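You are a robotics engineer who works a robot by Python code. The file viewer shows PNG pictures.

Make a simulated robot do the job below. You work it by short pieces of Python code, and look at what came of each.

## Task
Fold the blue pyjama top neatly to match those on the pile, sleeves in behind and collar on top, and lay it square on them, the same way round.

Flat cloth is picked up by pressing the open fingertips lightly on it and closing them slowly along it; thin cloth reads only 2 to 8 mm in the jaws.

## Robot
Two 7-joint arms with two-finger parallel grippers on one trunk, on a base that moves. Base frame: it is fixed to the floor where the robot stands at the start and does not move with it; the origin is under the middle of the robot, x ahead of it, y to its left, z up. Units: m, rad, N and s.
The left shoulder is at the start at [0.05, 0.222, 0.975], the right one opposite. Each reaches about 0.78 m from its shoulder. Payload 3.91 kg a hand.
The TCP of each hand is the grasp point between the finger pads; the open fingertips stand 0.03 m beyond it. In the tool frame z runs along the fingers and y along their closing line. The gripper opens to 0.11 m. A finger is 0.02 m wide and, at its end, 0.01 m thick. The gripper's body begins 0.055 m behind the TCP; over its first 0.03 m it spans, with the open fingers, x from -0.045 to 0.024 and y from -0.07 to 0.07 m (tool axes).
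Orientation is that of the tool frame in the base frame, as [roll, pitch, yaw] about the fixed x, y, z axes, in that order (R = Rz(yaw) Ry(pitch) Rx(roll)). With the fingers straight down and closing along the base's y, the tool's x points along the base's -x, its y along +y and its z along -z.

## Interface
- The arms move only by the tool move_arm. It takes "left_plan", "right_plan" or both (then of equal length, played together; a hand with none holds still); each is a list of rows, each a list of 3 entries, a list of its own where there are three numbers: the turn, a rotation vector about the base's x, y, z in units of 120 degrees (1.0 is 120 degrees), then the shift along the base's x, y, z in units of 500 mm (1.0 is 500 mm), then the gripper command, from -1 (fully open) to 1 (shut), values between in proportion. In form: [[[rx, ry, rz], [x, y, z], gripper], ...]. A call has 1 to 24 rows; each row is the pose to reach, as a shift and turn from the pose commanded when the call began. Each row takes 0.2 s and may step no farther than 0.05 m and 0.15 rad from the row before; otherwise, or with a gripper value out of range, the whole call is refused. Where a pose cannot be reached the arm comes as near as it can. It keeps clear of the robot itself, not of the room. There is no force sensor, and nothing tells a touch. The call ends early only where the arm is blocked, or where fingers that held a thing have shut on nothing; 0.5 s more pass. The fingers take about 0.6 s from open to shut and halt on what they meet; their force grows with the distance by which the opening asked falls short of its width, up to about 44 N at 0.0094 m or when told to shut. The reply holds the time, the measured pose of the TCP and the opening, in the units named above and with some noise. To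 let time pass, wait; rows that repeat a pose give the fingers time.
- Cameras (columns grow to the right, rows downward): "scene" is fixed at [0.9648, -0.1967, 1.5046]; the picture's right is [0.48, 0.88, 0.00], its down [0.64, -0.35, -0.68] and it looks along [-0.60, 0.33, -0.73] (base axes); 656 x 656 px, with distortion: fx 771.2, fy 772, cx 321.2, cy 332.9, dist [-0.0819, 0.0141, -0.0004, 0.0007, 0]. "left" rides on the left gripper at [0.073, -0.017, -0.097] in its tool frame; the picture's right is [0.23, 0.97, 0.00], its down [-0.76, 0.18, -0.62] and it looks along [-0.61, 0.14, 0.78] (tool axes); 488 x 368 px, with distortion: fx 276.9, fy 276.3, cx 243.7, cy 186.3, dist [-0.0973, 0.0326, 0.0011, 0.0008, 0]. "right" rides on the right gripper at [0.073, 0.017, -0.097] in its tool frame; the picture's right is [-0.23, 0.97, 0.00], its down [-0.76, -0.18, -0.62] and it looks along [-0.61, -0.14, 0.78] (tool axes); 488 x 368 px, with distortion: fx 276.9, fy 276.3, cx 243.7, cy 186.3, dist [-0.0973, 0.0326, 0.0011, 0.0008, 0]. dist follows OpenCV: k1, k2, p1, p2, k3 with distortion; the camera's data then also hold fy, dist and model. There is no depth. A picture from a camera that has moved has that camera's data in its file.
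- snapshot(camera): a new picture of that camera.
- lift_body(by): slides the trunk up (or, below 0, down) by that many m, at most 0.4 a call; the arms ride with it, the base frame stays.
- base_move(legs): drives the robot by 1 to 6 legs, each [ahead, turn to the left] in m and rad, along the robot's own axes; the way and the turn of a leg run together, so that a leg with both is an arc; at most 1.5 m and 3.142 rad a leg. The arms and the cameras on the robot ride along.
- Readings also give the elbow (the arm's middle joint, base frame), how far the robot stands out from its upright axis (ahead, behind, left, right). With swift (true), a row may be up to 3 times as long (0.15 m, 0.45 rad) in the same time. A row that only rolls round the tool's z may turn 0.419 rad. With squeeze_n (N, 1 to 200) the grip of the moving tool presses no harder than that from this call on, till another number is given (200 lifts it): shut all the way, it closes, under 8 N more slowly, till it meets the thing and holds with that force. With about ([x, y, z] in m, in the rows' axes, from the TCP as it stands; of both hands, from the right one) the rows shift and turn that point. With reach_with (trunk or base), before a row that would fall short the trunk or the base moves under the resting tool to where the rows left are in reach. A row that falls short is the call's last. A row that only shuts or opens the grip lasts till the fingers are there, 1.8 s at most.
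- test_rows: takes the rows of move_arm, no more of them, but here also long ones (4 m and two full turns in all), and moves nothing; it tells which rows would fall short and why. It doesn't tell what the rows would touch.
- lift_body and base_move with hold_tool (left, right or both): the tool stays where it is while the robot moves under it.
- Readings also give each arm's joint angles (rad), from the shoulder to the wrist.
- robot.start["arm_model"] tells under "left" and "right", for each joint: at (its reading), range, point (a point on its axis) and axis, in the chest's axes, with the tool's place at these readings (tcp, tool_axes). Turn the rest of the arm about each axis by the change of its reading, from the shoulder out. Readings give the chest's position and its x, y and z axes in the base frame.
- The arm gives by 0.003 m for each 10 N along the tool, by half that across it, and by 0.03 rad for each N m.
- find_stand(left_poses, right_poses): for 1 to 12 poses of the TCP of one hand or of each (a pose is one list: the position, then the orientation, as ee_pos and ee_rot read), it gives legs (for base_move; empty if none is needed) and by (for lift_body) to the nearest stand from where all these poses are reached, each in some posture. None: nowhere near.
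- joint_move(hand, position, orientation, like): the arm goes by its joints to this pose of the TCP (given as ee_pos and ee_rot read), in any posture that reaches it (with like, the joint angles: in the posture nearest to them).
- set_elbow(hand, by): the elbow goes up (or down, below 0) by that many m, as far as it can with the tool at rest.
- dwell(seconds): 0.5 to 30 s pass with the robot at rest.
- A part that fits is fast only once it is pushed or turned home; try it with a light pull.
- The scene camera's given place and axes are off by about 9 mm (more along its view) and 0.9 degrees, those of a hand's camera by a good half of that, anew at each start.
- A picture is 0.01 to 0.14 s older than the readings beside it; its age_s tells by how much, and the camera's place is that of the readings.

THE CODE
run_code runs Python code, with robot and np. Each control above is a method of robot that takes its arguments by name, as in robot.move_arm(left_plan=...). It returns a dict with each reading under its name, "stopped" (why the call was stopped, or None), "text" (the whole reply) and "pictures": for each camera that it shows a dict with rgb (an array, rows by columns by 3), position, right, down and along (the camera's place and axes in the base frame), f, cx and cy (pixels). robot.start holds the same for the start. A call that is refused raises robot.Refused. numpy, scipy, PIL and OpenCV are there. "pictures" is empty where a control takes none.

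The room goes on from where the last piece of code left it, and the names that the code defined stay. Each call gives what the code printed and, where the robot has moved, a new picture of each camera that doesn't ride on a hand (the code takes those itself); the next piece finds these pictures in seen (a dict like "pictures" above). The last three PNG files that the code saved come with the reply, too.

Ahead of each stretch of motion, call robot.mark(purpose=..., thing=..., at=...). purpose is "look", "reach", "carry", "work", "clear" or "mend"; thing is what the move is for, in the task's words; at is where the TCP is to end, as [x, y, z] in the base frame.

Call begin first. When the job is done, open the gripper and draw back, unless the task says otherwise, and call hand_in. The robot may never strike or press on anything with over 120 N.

Request:
begin()

```text
The code runs in /workdir/runs/start0.
time: 0.0
left_ee_pos: [0.3928, 0.2156, 1.0632]
left_ee_rot: [-3.142, -0.002, -3.142]
left_opening: 0.1099
left_joint angles: [2.688, 0.642, -2.222, 1.574, -0.752, 1.733, -2.436]
left_elbow: [0.169, 0.388, 1.1921]
right_ee_pos: [0.3889, -0.1083, 1.137]
right_ee_rot: [-3.142, 0.0, -3.142]
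right_opening: 0.1099
right_joint angles: [2.749, 0.248, -2.248, 1.229, -0.469, 1.813, -2.435]
right_elbow: [0.173, -0.28, 1.24]
trunk travel left (down, up): [-0.217, 0.265]
robot x, y, heading: [0.0023, -0.0012, -0.003]
stands out: [0.44, 0.29, 0.46, 0.35]
chest position: [0.0, -0.0, 0.975]
chest axes: [[1.0, 0.0, 0.0], [0.0, 1.0, 0.0], [0.0, 0.0, 1.0]]
at 0 s; pictures: scene
```

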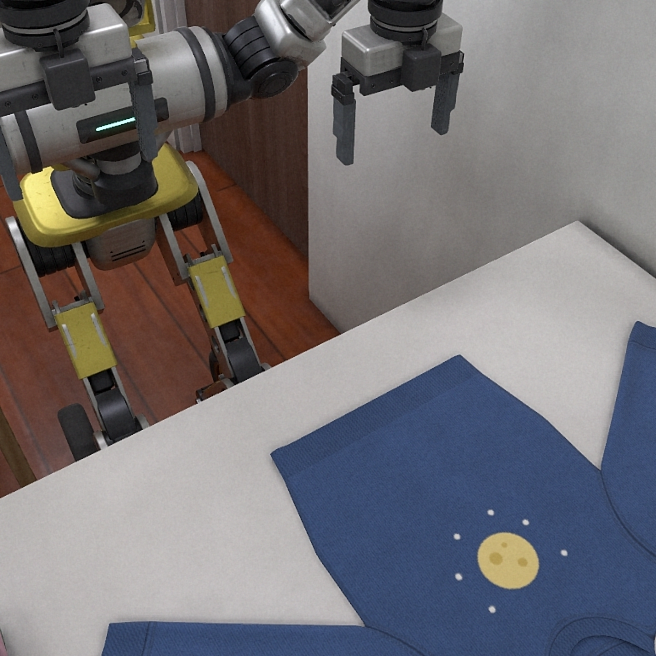

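```python
from PIL import Image
print(robot.start.keys())
print(robot.start['arm_model'])
for c in ['left','right','scene']:
    r=robot.snapshot(camera=c)
    p=r['pictures'][c]
    print({k:v for k,v in p.items() if k!='rgb'})
    im=Image.fromarray(p['rgb']); 
    im=im.resize((im.width*2,im.height*2),Image.LANCZOS)
    im.save(f'{c}.png')
print(r['text'])
```

```text
dict_keys(['stopped', 'text', 'time', 'left_ee_pos', 'left_ee_rot', 'left_opening', 'left_joint angles', 'left_elbow', 'right_ee_pos', 'right_ee_rot', 'right_opening', 'right_joint angles', 'right_elbow', 'trunk travel left (down, up)', 'robot x, y, heading', 'stands out', 'chest position', 'chest axes', 'pictures', 'arm_model'])
{'left': {'at': [2.68851, 0.64246, -2.22128, 1.57481, -0.75206, 1.73311, -2.43665], 'range': [[-1.15192, 2.96706], [-0.40143, 2.56563], [-2.56563, 2.56563], [0.03491, 2.51327], [-2.86234, 2.86234], [-2.00713, 2.00713], [-3.00197, 3.00197]], 'point': [[0.05, 0.1578, 0.0], [0.05, 0.2222, 0.0], [0.0813, 0.2757, 0.0643], [0.1694, 0.3878, 0.2175], [0.2457, 0.3408, 0.2467], [0.393, 0.2156, 0.2782], [0.3929, 0.2156, 0.2232]], 'axis': [[0.0, -1.0, 0.0], [-0.8991, 0.0, 0.4378], [-0.3505, -0.5992, -0.7198], [0.5566, 0.4849, -0.6746], [-0.7518, 0.6395, -0.1607], [0.648, 0.7617, -0.0005], [0.001, -0.0002, 1.0]], 'slides': [False, False, False, False, False, False, False], 'tcp': [0.3928, 0.2156, 0.0882], 'tool_axes': [[-1.0, 0.0, 0.001], [0.0, 1.0, 0.0002], [-0.001, 0.0002, -1.0]]}, 'right': {'at': [2.74942, 0.24714, -2.24851, 1.22854, -0.47019, 1.8134, -2.43561], 'range': [[-1.15192, 2.96706], [-0.40143, 2.56563], [-2.56563, 2.56563], [0.03491, 2.51327], [-2.86234, 2.86234], [-2.00713, 2.00713], [-3.00197, 3.00197]], 'point': [[0.05, -0.1578, 0.0], [0.05, -0.2222, 0.0], [0.0831, -0.2441,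 0.08], [0.1733, -0.2799, 0.2654], [0.244, -0.2316, 0.3049], [0.3887, -0.1083, 0.352], [0.3888, -0.1083, 0.297]], 'axis': [[0.0, -1.0, 0.0], [0.9241, 0.0, -0.3823], [0.3706, -0.2446, 0.896], [-0.6612, 0.608, 0.4395], [0.7388, 0.6294, 0.2408], [-0.6484, 0.7613, -0.0003], [0.0006, 0.0001, -1.0]], 'slides': [False, False, False, False, False, False, False], 'tcp': [0.3889, -0.1083, 0.162], 'tool_axes': [[-1.0, 0.0005, -0.0006], [0.0005, 1.0, 0.0001], [0.0006, 0.0001, -1.0]]}}
{'position': array([0.3198, 0.1987, 1.1601]), 'right': array([-0.2277,  0.9737,  0.0013]), 'down': array([0.7626, 0.1775, 0.6221]), 'along': array([ 0.6055,  0.1426, -0.7829]), 'f': 276.9, 'cx': 243.7, 'cy': 186.3, 'fy': 276.3, 'dist': array([-0.0973,  0.0326,  0.0011,  0.0008,  0.    ]), 'model': 'radial', 'age_s': 0.035}
{'position': array([ 0.3155, -0.0915,  1.2342]), 'right': array([2.275e-01, 9.738e-01, 6.000e-04]), 'down': array([ 0.7615, -0.1784,  0.6232]), 'along': array([ 0.6069, -0.1412, -0.7821]), 'f': 276.9, 'cx': 243.7, 'cy': 186.3, 'fy': 276.3, 'dist': array([-0.0973,  0.0326,  0.0011,  0.0008,  0.    ]), 'model': 'radial', 'age_s': 0.036}
{'position': array([ 0.9648, -0.1967,  1.5046]), 'right': array([0.484 , 0.8751, 0.    ]), 'down': array([ 0.6396, -0.3537, -0.6825]), 'along': array([-0.5973,  0.3303, -0.7308]), 'f': 771.2, 'cx': 321.2, 'cy': 332.9, 'fy': 772.0, 'dist': array([-0.0819,  0.0141, -0.0004,  0.0007,  0.    ]), 'model': 'radial', 'age_s': 0.107}
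taken
at 0 s; pictures: left.png, right.png, scene.png
```

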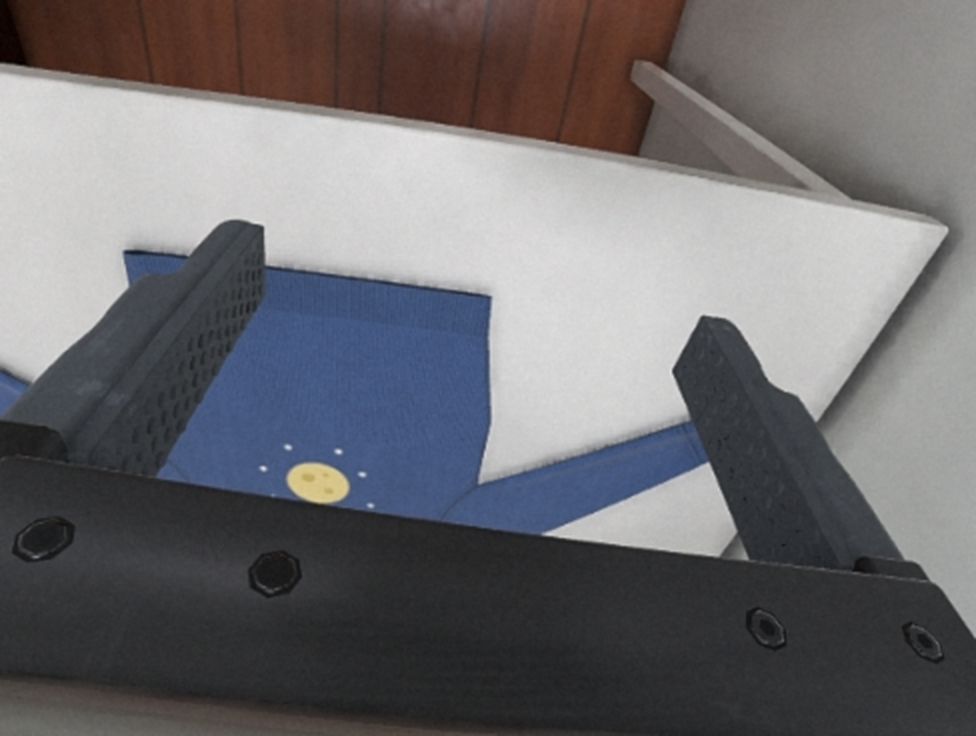

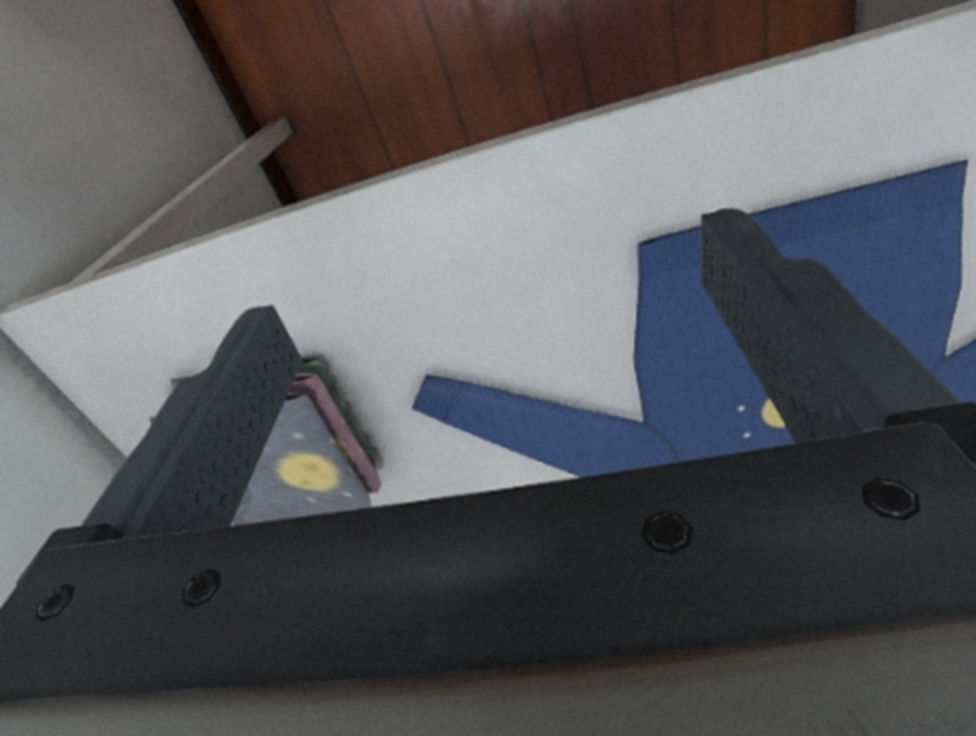

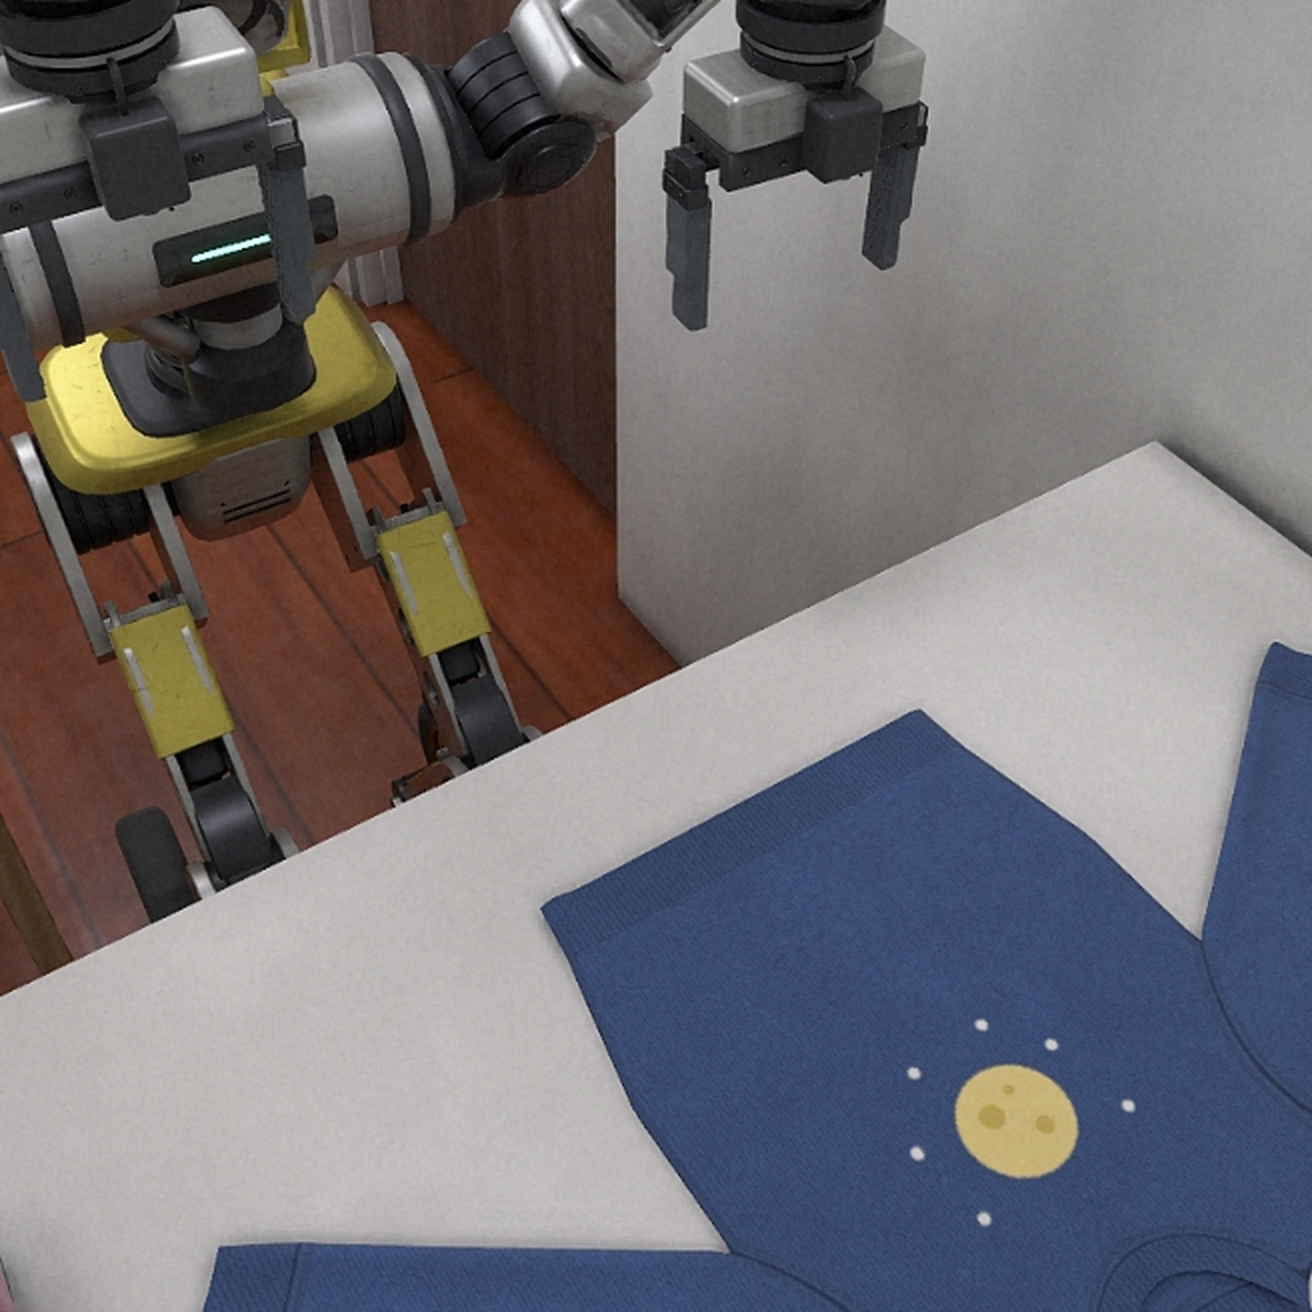

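```python
import cv2
from scipy.spatial.transform import Rotation as Rot
from scipy.optimize import least_squares
np.set_printoptions(precision=4,suppress=True)
def snap(c):
    return robot.snapshot(camera=c)['pictures'][c]
def KD(p):
    return np.array([[p['f'],0,p['cx']],[0,p.get('fy',p['f']),p['cy']],[0,0,1.]]), np.array(p['dist'],float)
def RC(p):
    return np.array([p['right'],p['down'],p['along']],float)
def ray(p,uv):
    K,D=KD(p)
    n=cv2.undistortPointsIter(np.array(uv,float).reshape(-1,1,2),K,D,None,None,(3,50,1e-9)).reshape(-1,2)
    d=np.c_[n,np.ones(len(n))]@RC(p)
    return d/np.linalg.norm(d,axis=1,keepdims=True)
def onz(p,uv,z):
    d=ray(p,uv); o=np.array(p['position'])
    return o+d*((z-o[2])/d[:,2])[:,None]
def proj(p,X):
    X=np.array(X,float).reshape(-1,3)
    c=(X-np.array(p['position']))@RC(p).T
    K,D=KD(p)
    x=c[:,0]/c[:,2]; y=c[:,1]/c[:,2]; r2=x*x+y*y
    k=1+D[0]*r2+D[1]*r2*r2
    xd=x*k+2*D[2]*x*y+D[3]*(r2+2*x*x); yd=y*k+D[2]*(r2+2*y*y)+2*D[3]*x*y
    uv=np.c_[K[0,0]*xd+K[0,2],K[1,1]*yd+K[1,2]]
    uv[(c[:,2]<=0.01)|(r2>2.2)]=-1000
    return uv
def tri(obs):
    A=np.zeros((3,3));b=np.zeros(3)
    for p,uv in obs:
        d=ray(p,[uv])[0]; M=np.eye(3)-np.outer(d,d); A+=M; b+=M@np.array(p['position'])
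    X=np.linalg.solve(A,b)
    return X,[np.round(proj(p,X)[0]-np.array(uv),1) for p,uv in obs]
def ortho(p,z,xr=(0.1,0.9),yr=(-0.8,0.8),s=800,grid=0.1):
    # up = +x, left = +y
    xs=np.arange(xr[1],xr[0],-1/s); ys=np.arange(yr[1],yr[0],-1/s)
    Y,X=np.meshgrid(ys,xs)
    uv=proj(p,np.c_[X.ravel(),Y.ravel(),np.full(X.size,z)]).astype(np.float32)
    im=cv2.remap(np.ascontiguousarray(p['rgb']),uv[:,0].reshape(X.shape),uv[:,1].reshape(X.shape),cv2.INTER_CUBIC)
    if grid:
        ov=im.copy()
        for x in np.arange(np.ceil(xr[0]/grid-1e-6)*grid,xr[1]+1e-6,grid):
            v=int(round((xr[1]-x)*s)); cv2.line(ov,(0,v),(im.shape[1],v),(255,60,60),1)
        for y in np.arange(np.ceil(yr[0]/grid-1e-6)*grid,yr[1]+1e-6,grid):
            u=int(round((yr[1]-y)*s)); cv2.line(ov,(u,0),(u,im.shape[0]),(255,60,60),1)
        im=cv2.addWeighted(im,0.65,ov,0.35,0)
        for x in np.arange(np.ceil(xr[0]/grid-1e-6)*grid,xr[1]+1e-6,grid):
            v=int(round((xr[1]-x)*s)); cv2.putText(im,f'{x:.2f}',(2,v-2),0,0.4,(0,255,0),1)
        for y in np.arange(np.ceil(yr[0]/grid-1e-6)*grid,yr[1]+1e-6,grid):
            u=int(round((yr[1]-y)*s)); cv2.putText(im,f'{y:.2f}',(u+2,12),0,0.4,(0,255,0),1)
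    return im
def save(im,n,k=1):
    im=Image.fromarray(im)
    if k!=1: im=im.resize((int(im.width*k),int(im.height*k)),Image.LANCZOS)
    im.save(n)
L0,R0,S0=snap('left'),snap('right'),snap('scene')
h=lambda u,v:(u/2-0.25,v/2-0.25)
print('hemR',tri([(L0,h(123,251)),(R0,h(638,243)),(S0,h(541,908))]))
print('hemL',tri([(L0,h(491,296)),(R0,h(967,160)),(S0,h(920,709))]))
print('hemR LR',tri([(L0,h(123,251)),(R0,h(638,243))]))
print('hemL LR',tri([(L0,h(491,296)),(R0,h(967,160))]))
print('moon',tri([(L0,h(318,483)),(S0,h(1016,1121))]))
print('corner',tri([(L0,h(948,229)),(S0,h(1156,441))]))
print('cuff',tri([(R0,h(427,375)),(S0,h(218,1247))]))
print('armpit',tri([(R0,h(643,421)),(S0,h(731,1252))]))
print('armpitL',tri([(L0,h(478,485)),(R0,h(946,356)),(S0,h(1203,942))]))
```

```text
hemR (array([ 0.534 , -0.0158,  0.8175]), [array([-3.1, -1.9]), array([ 0.2, -0. ]), array([3.8, 0.8])])
hemL (array([0.5152, 0.2436, 0.8178]), [array([-2.4, -0.7]), array([ 1.3, -1.2]), array([2.3, 0. ])])
hemR LR (array([ 0.538 , -0.0148,  0.8121]), [array([-0. , -0.9]), array([0.2, 0.7])])
hemL LR (array([0.5203, 0.2483, 0.8099]), [array([-0. ,  0.1]), array([ 0. , -0.2])])
moon (array([0.7529, 0.1308, 0.8147]), [array([-1.4, -1. ]), array([ 3.3, -0.8])])
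corner (array([0.3888, 0.5398, 0.8182]), [array([0.1, 0.1]), array([-0.1,  0. ])])
cuff (array([ 0.6277, -0.2284,  0.8171]), [array([-1.9,  0.2]), array([ 4. , -0.9])])
armpit (array([ 0.74 , -0.025,  0.815]), [array([-0.7, -0. ]), array([ 1.4, -0.8])])
armpitL (array([0.7204, 0.2808, 0.8158]), [array([-1.2, -0.3]), array([-0.2, -0.7]), array([ 2.5, -1.1])])
at 0 s; pictures: none, as the robot has not moved
```

```python
for n,p in [('oL',L0),('oR',R0),('oS',S0)]:
    save(ortho(p,0.813,xr=(0.3,1.15),yr=(-0.8,0.7),s=900),n+'.png')
```

```text
at 0 s; pictures: oL.png, oR.png, oS.png
```

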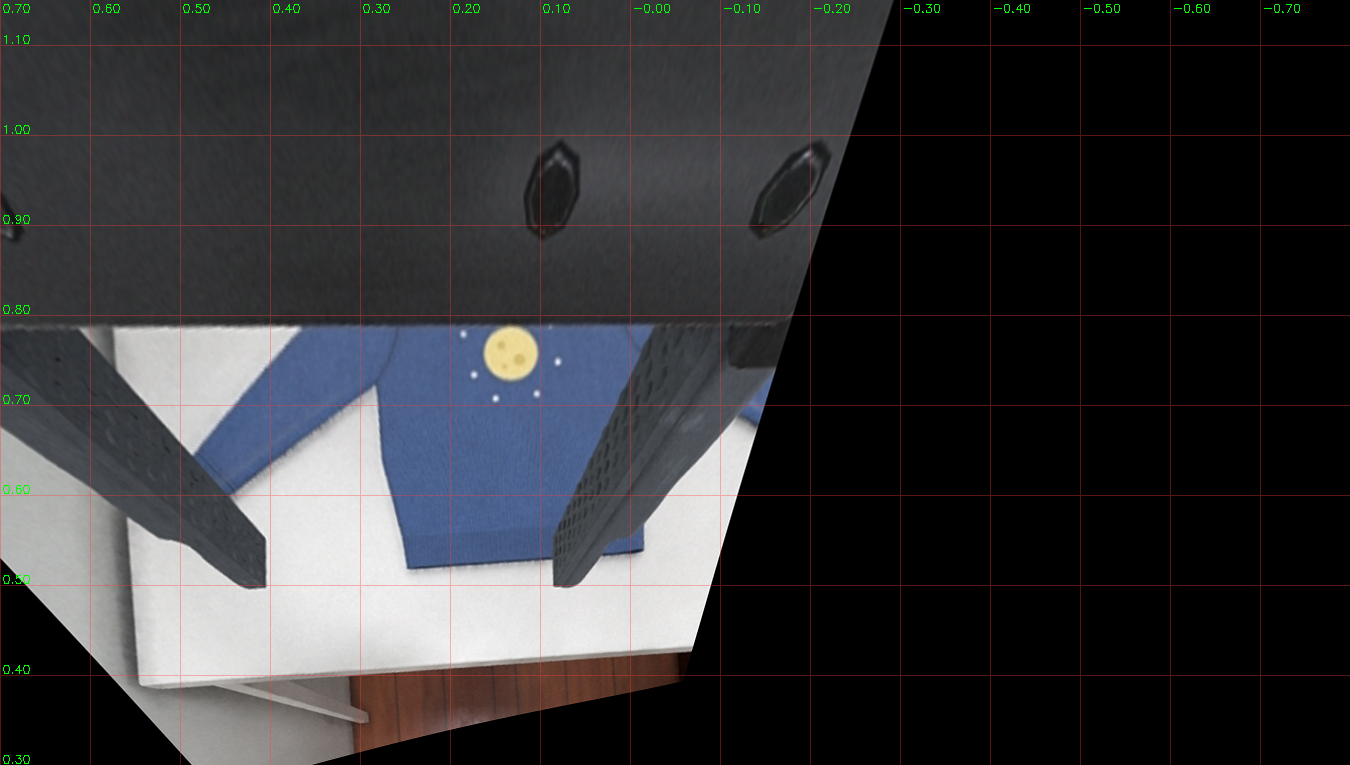

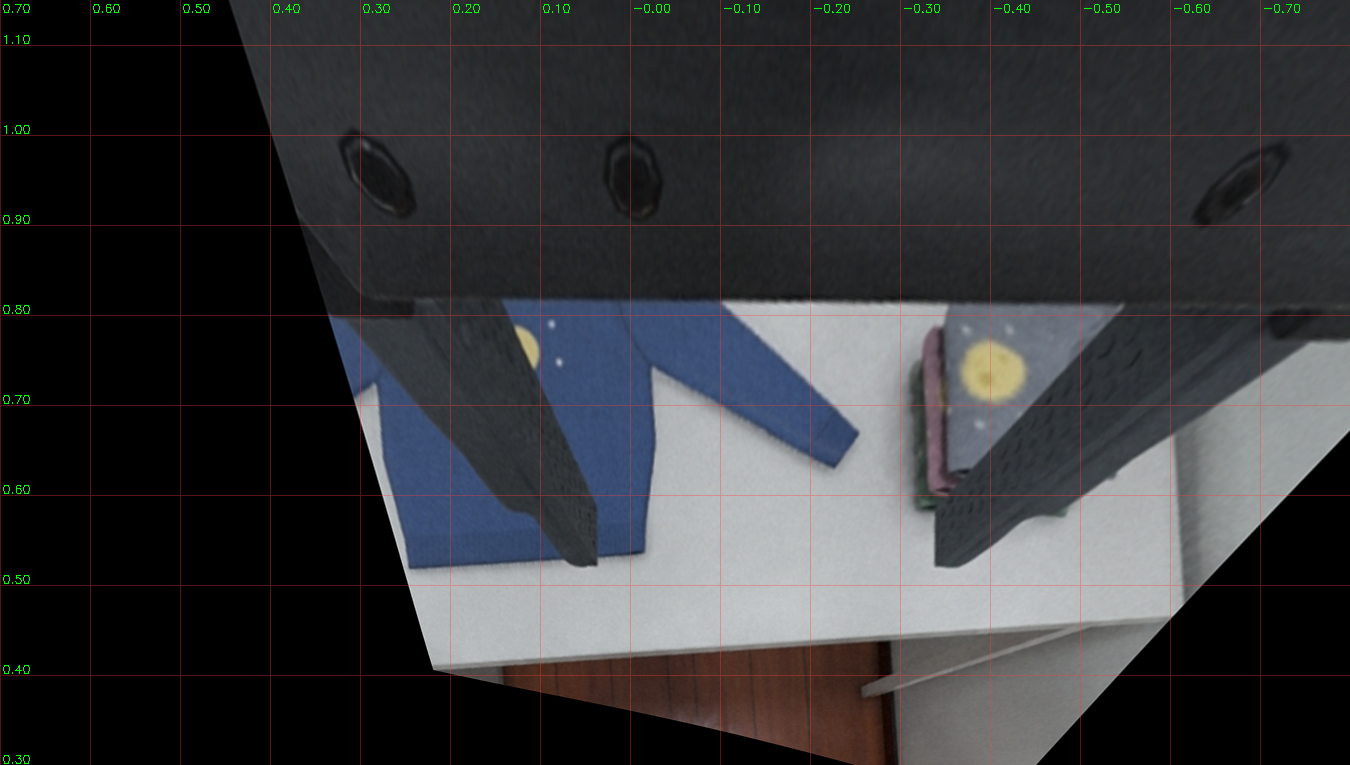

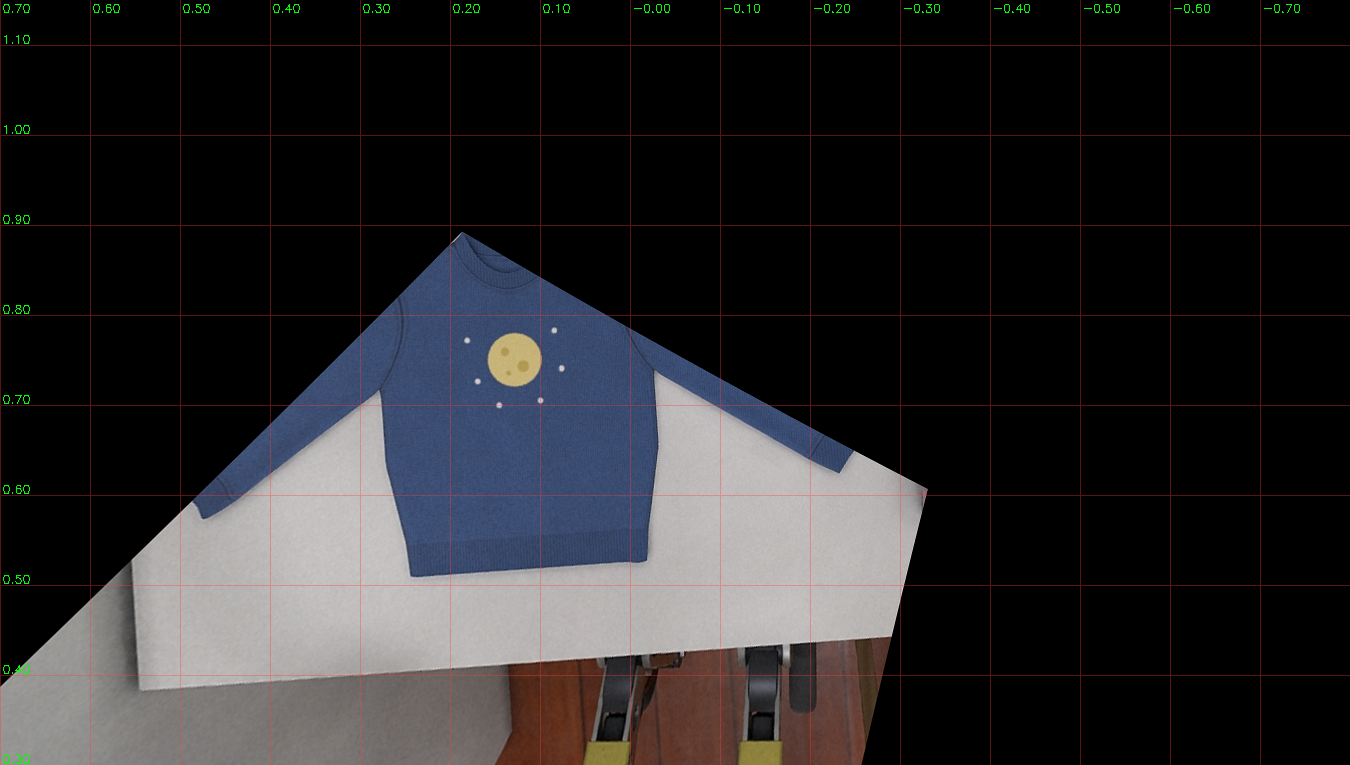

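```python
print('left wall floor pts',onz(S0,[h(619,596),h(680,668),h(405,305)],0))
print('left wall floor (L cam)',onz(L0,[h(640,155),h(655,105),h(685,5)],0))
print('right wall floor (R cam)',onz(R0,[h(284,203),h(175,0),h(296,200)],0))
print('table edge S',onz(S0,[h(0,997),h(680,668),h(1156,441),h(1311,558)],0.818))
print('table edge R',onz(R0,[h(2,315),h(976,8),h(125,455)],0.812))
def ony(p,uv,y):
    d=ray(p,uv); o=np.array(p['position']); return o+d*((y-o[1])/d[:,1])[:,None]
print('body centre line',ony(S0,[h(230,250),h(250,445),h(245,460),h(255,505),h(260,535),h(250,400)],0))
# bracket
print('wall corner L', onz(L0,[h(720,555),h(820,420),h(948,229)],0.812))
save(S0['rgb'][0:480,0:360],'a.png',3)
save(R0['rgb'][160:280,70:220],'b.png',7)
```

```text
left wall floor pts [[-0.3983  0.519   0.    ]
 [-0.2383  0.5251  0.    ]
 [-1.2076  0.5362  0.    ]]
left wall floor (L cam) [[0.582  0.5849 0.    ]
 [0.4818 0.5767 0.    ]
 [0.3059 0.5624 0.    ]]
right wall floor (R cam) [[ 0.6698 -0.6615  0.    ]
 [ 0.2353 -0.6929  0.    ]
 [ 0.6702 -0.6309  0.    ]]
table edge S [[ 0.4472 -0.2894  0.818 ]
 [ 0.4158  0.1327  0.818 ]
 [ 0.3885  0.5403  0.818 ]
 [ 0.532   0.5482  0.818 ]]
table edge R [[ 0.4677 -0.6027  0.812 ]
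 [ 0.4116  0.2219  0.812 ]
 [ 0.6652 -0.6045  0.812 ]]
body centre line [[ 0.028   0.      0.9396]
 [-0.0564  0.      0.7112]
 [-0.0931  0.      0.6692]
 [-0.096   0.      0.6163]
 [-0.1061  0.      0.5729]
 [-0.016   0.      0.7836]]
wall corner L [[0.7848 0.576  0.812 ]
 [0.5738 0.5626 0.812 ]
 [0.3901 0.5458 0.812 ]]
at 0 s; pictures: a.png, b.png
```

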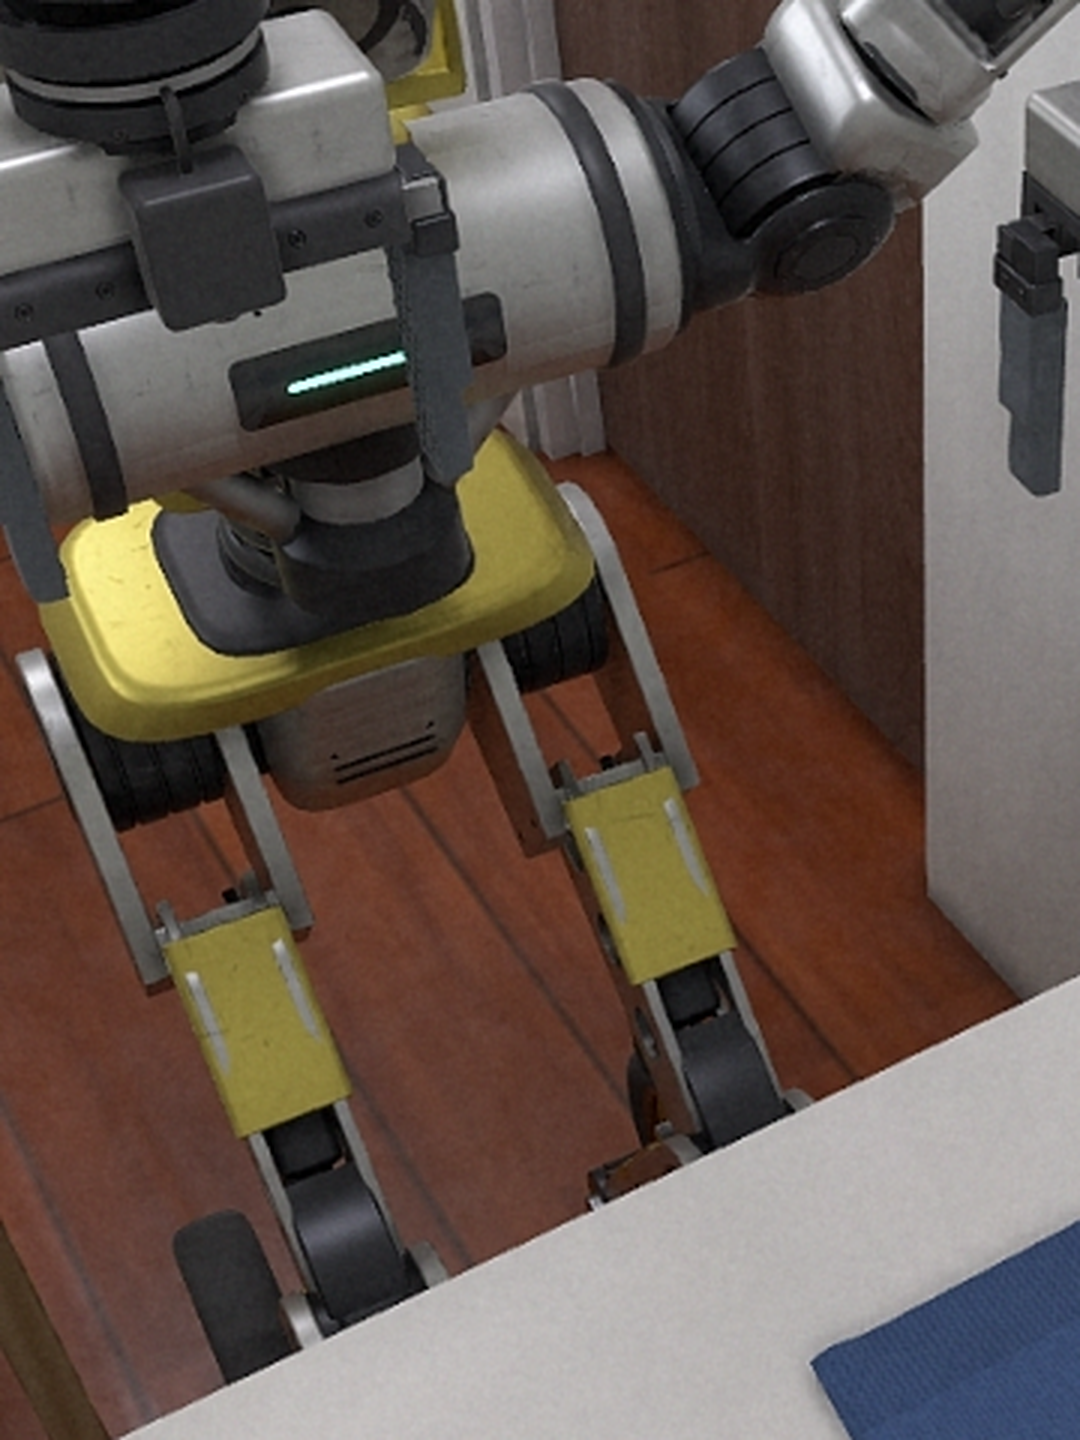

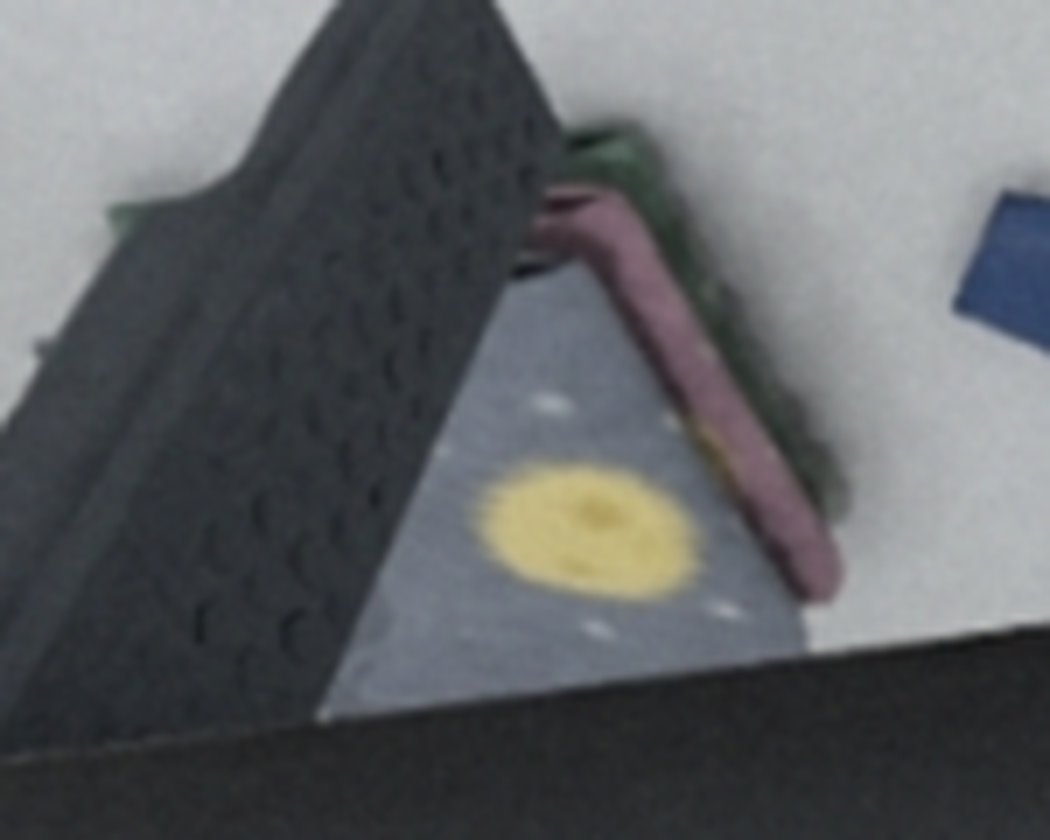

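```python
from scipy.spatial.transform import Slerp
RDOWN=Rot.from_matrix(np.diag([-1.,1,-1]))
def ori(yaw=0,tilt=0,roll=0):
    # degrees. tilt>0: fingers lean to the hand's forward (away from camera side); roll>0: fingers lean to hand's left
    return Rot.from_euler('z',yaw,degrees=True)*Rot.from_euler('y',-tilt,degrees=True)*Rot.from_euler('x',roll,degrees=True)*RDOWN
def pose6(p,R): return [float(v) for v in p]+[float(v) for v in R.as_euler('xyz')]
cmd={}
last={'r':robot.start}
def sync(r):
    for a in ('left','right'):
        g=cmd[a][2] if a in cmd else 0.11
        cmd[a]=[np.array(r[a+'_ee_pos'],float),Rot.from_euler('xyz',r[a+'_ee_rot']),g]
sync(robot.start)
def g2c(w): return float(np.clip(1-2*w/0.11,-1,1))
def rows(a,traj):
    p0,R0_,_=cmd[a]
    return [[[float(v) for v in (R*R0_.inv()).as_rotvec()/np.radians(120)],[float(v) for v in (np.array(p)-p0)/0.5],g2c(w)] for p,R,w in traj]
def show(r):
    for a in ('left','right'):
        print(a,'pos',np.array(r[a+'_ee_pos']),'err',np.array(r[a+'_ee_pos'])-cmd[a][0],'roterr',np.round((Rot.from_euler('xyz',r[a+'_ee_rot'])*cmd[a][1].inv()).as_rotvec(),3),'open',r[a+'_opening'],'elbow',r[a+'_elbow'],'q',r[a+'_joint angles'])
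    print('t',r['time'],'stopped',r['stopped'],'chest',r['chest position'],'base',r['robot x, y, heading'],'out',r['stands out'])
def go(left=None,right=None,verbose=True,**kw):
    n=len(left or right)
    for i in range(0,n,24):
        args={}
        if left: args['left_plan']=rows('left',left[i:i+24])
        if right: args['right_plan']=rows('right',right[i:i+24])
        r=robot.move_arm(**args,**kw)
        last['r']=r
        for a,t in (('left',left),('right',right)):
            if t:
                e=t[i:i+24][-1]; cmd[a]=[np.array(e[0],float),e[1],e[2]]
        if r['stopped']:
            print('STOPPED',r['text']); break
    if verbose: show(r)
    return r
def test(left=None,right=None):
    args={}
    if left: args['left_plan']=rows('left',left)
    if right: args['right_plan']=rows('right',right)
    return robot.test_rows(**args)['text']
def line(s,e,n,ease=False):
    sl=Slerp([0,1],Rot.concatenate([s[1],e[1]]))
    out=[]
    for i in range(1,n+1):
        t=i/n
        if ease: t=0.5*t+0.5*(3*t*t-2*t**3)
        out.append((np.array(s[0])*(1-t)+np.array(e[0])*t,sl(t),s[2]*(1-t)+e[2]*t))
    return out
for tl in (0,15,30):
    r=robot.find_stand(left_poses=[pose6([0.84,0.25,0.845],ori(4,tl)),pose6([0.53,0.17,0.845],ori(4,tl))],right_poses=[pose6([0.86,0.02,0.845],ori(4,tl)),pose6([0.54,-0.06,0.845],ori(4,tl))])
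    print(tl,r['text'])
```

```text
0 legs: [[0.0, 0.464], [0.3354, 0.0], [0.0, -0.464]]
by: -0.1
15 legs: [[0.0, 0.244], [0.3092, 0.0], [0.0, -0.244]]
by: -0.1
30 legs: [[0.0, 0.321], [0.2372, 0.0], [0.0, -0.321]]
by: -0.1
at 0 s; pictures: scene
```

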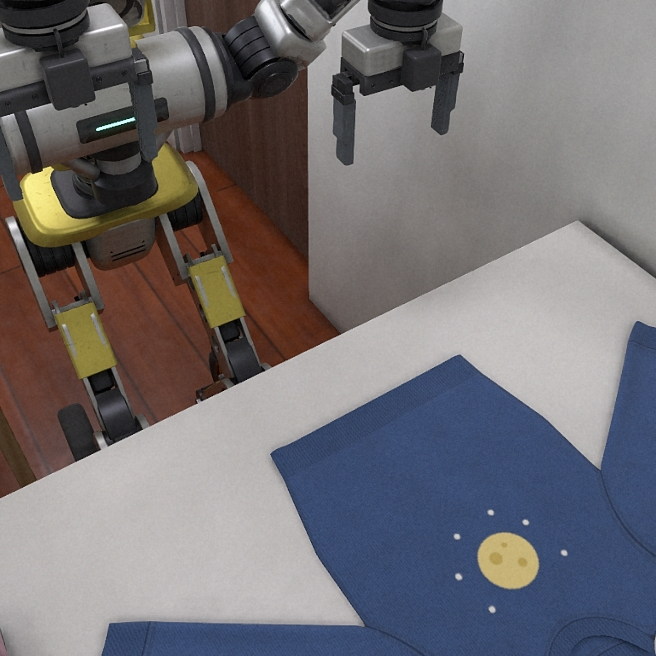

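```python
AM=robot.start['arm_model']
def fk(a,q):
    m=AM[a]; R=np.eye(3); t=np.zeros(3); P=[];A=[]
    for i in range(7):
        p=np.array(m['point'][i]); ax=np.array(m['axis'][i]); ax=ax/np.linalg.norm(ax)
        P.append(R@p+t); A.append(R@ax)
        Ri=Rot.from_rotvec(ax*(q[i]-m['at'][i])).as_matrix()
        t=t+R@(p-Ri@p); R=R@Ri
    return R@np.array(m['tcp'])+t, R@np.array(m['tool_axes']).T, np.array(P), np.array(A)
def ik(a,p,R,chest,yaw,q0,it=60):
    Rc=Rot.from_euler('z',yaw).as_matrix()
    pt=Rc.T@(np.array(p)-np.array(chest)); Rt=Rc.T@R.as_matrix()
    lo,hi=np.array(AM[a]['range']).T; lo=lo+0.03; hi=hi-0.03
    q=np.clip(np.array(q0,float),lo,hi)
    for k in range(it):
        x,Rx,P,A=fk(a,q)
        e=np.r_[pt-x,0.3*Rot.from_matrix(Rt@Rx.T).as_rotvec()]
        if np.linalg.norm(e)<3e-4: break
        J=np.r_[np.cross(A,x-P).T,0.3*A.T]
        w=np.ones(7)
        for _ in range(3):
            dq=(J*w).T@np.linalg.solve((J*w)@(J*w).T+1e-4*np.eye(6),e)*w
            bad=((q<=lo+1e-6)&(dq<0))|((q>=hi-1e-6)&(dq>0))
            if not bad.any(): break
            w[bad]=0
        dq*=min(1,0.25/max(1e-9,np.abs(dq).max()))
        q=np.clip(q+dq,lo,hi)
    return q,np.linalg.norm(e),Rc@P[3]+np.array(chest)
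for bx,cz in ((0.25,0.975),(0.28,0.975)):
  for a,pts in (('left',[([0.84,0.25,0.845],20),([0.86,0.18,1.22],35),([0.55,0.15,0.845],20),([0.55,0.15,0.845],0),([0.52,0.15,0.845],0)]),('right',[([0.86,0.02,0.845],20),([0.87,-0.05,1.22],35),([0.56,-0.08,0.845],20),([0.56,-0.08,0.845],0),([0.53,-0.08,0.845],0)])):
    q=AM[a]['at']
    for p,tl in pts:
        q,e,el=ik(a,p,ori(4,tl),[bx,0.01,cz],0.069,q)
        print(bx,a,p,tl,round(e,4),np.round(q,2),np.round(el,2))
```

```text
0.25 left [0.84, 0.25, 0.845] 20 0.0 [ 2.09  0.43 -2.34  1.28 -1.16  0.97 -2.48] [0.52 0.36 1.1 ]
0.25 left [0.86, 0.18, 1.22] 35 0.032 [ 2.31 -0.13 -2.11  0.06 -0.98  1.64 -2.96] [0.5  0.23 1.18]
0.25 left [0.55, 0.15, 0.845] 20 0.3091 [ 1.82 -0.37 -2.54  0.06 -0.61  1.98 -2.72] [0.56 0.14 1.03]
0.25 left [0.55, 0.15, 0.845] 0 0.2626 [ 1.69 -0.37 -2.54  0.06 -0.56  1.98 -2.73] [0.57 0.14 0.99]
0.25 left [0.52, 0.15, 0.845] 0 0.2888 [ 1.67 -0.37 -2.54  0.06 -0.55  1.98 -2.73] [0.57 0.14 0.99]
0.25 right [0.86, 0.02, 0.845] 20 0.0 [ 2.08 -0.07 -2.47  1.01 -0.83  0.96 -2.38] [ 0.58 -0.16  1.11]
0.25 right [0.87, -0.05, 1.22] 35 0.0274 [ 2.42 -0.06 -2.34  0.37 -0.75  1.5  -2.82] [ 0.53 -0.13  1.17]
0.25 right [0.56, -0.08, 0.845] 20 0.0031 [ 2.91  0.09 -2.54  2.48 -1.11  0.43 -1.59] [ 0.4  -0.22  1.26]
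0.25 right [0.56, -0.08, 0.845] 0 0.0001 [ 2.64  0.35 -2.44  2.27 -0.81  0.84 -1.98] [ 0.47 -0.29  1.22]
0.25 right [0.53, -0.08, 0.845] 0 0.0 [ 2.69  0.34 -2.41  2.37 -0.8   0.8  -1.91] [ 0.46 -0.28  1.23]
0.28 left [0.84, 0.25, 0.845] 20 0.0 [ 2.17  0.49 -2.37  1.46 -1.21  0.94 -2.38] [0.54 0.38 1.11]
0.28 left [0.86, 0.18, 1.22] 35 0.0092 [ 2.4  -0.02 -2.11  0.31 -0.98  1.61 -2.85] [0.54 0.19 1.17]
0.28 left [0.55, 0.15, 0.845] 20 0.0242 [ 2.72  0.34 -2.34  2.48 -1.28  0.78 -1.44] [0.44 0.33 1.23]
0.28 left [0.55, 0.15, 0.845] 0 0.0 [ 2.57  0.49 -2.32  2.37 -0.96  0.94 -1.81] [0.46 0.37 1.19]
0.28 left [0.52, 0.15, 0.845] 0 0.0 [ 2.63  0.5  -2.3   2.47 -0.95  0.91 -1.74] [0.45 0.37 1.2 ]
0.28 right [0.86, 0.02, 0.845] 20 0.0 [ 2.17 -0.05 -2.49  1.21 -0.85  0.88 -2.28] [ 0.6  -0.16  1.13]
0.28 right [0.87, -0.05, 1.22] 35 0.0117 [ 2.36 -0.18 -2.34  0.08 -0.76  1.68 -2.91] [ 0.54 -0.15  1.19]
0.28 right [0.56, -0.08, 0.845] 20 0.3429 [ 1.81 -0.35 -2.54  0.06 -0.59  1.98 -2.97] [ 0.61 -0.08  1.03]
0.28 right [0.56, -0.08, 0.845] 0 0.2979 [ 1.67 -0.31 -2.54  0.06 -0.54  1.98 -2.97] [ 0.62 -0.09  0.99]
0.28 right [0.53, -0.08, 0.845] 0 0.324 [ 1.65 -0.34 -2.54  0.06 -0.54  1.98 -2.97] [ 0.61 -0.08  0.98]
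at 0 s; pictures: none, as the robot has not moved
```

```python
robot.mark(purpose='reach',thing='blue pyjama top',at=[0.64,0.25,1.063])
r=robot.base_move(legs=[[0.26,0.069]])
sync(r); show(r)
L1,R1=snap('left'),snap('right')
save(L1['rgb'],'l.png',2); save(R1['rgb'],'r.png',2)
save(np.vstack([ortho(p,0.813,xr=(0.55,1.2),yr=(-0.7,0.7),s=900) for p in (L1,R1)]),'o.png')
```

```text
left pos [0.6342 0.2493 1.0631] err [0. 0. 0.] roterr [0. 0. 0.] open 0.1099 elbow [0.4, 0.407, 1.193] q [2.688, 0.642, -2.222, 1.574, -0.752, 1.733, -2.436]
right pos [ 0.6515 -0.074   1.1369] err [0. 0. 0.] roterr [0. 0. 0.] open 0.1099 elbow [0.448, -0.259, 1.24] q [2.749, 0.246, -2.248, 1.229, -0.469, 1.813, -2.435]
t 2.1 stopped None chest [0.2564, 0.0085, 0.975] base [0.2572, 0.0043, 0.069] out [0.44, 0.29, 0.46, 0.35]
at 2 s; pictures: scene, l.png, r.png, o.png
```

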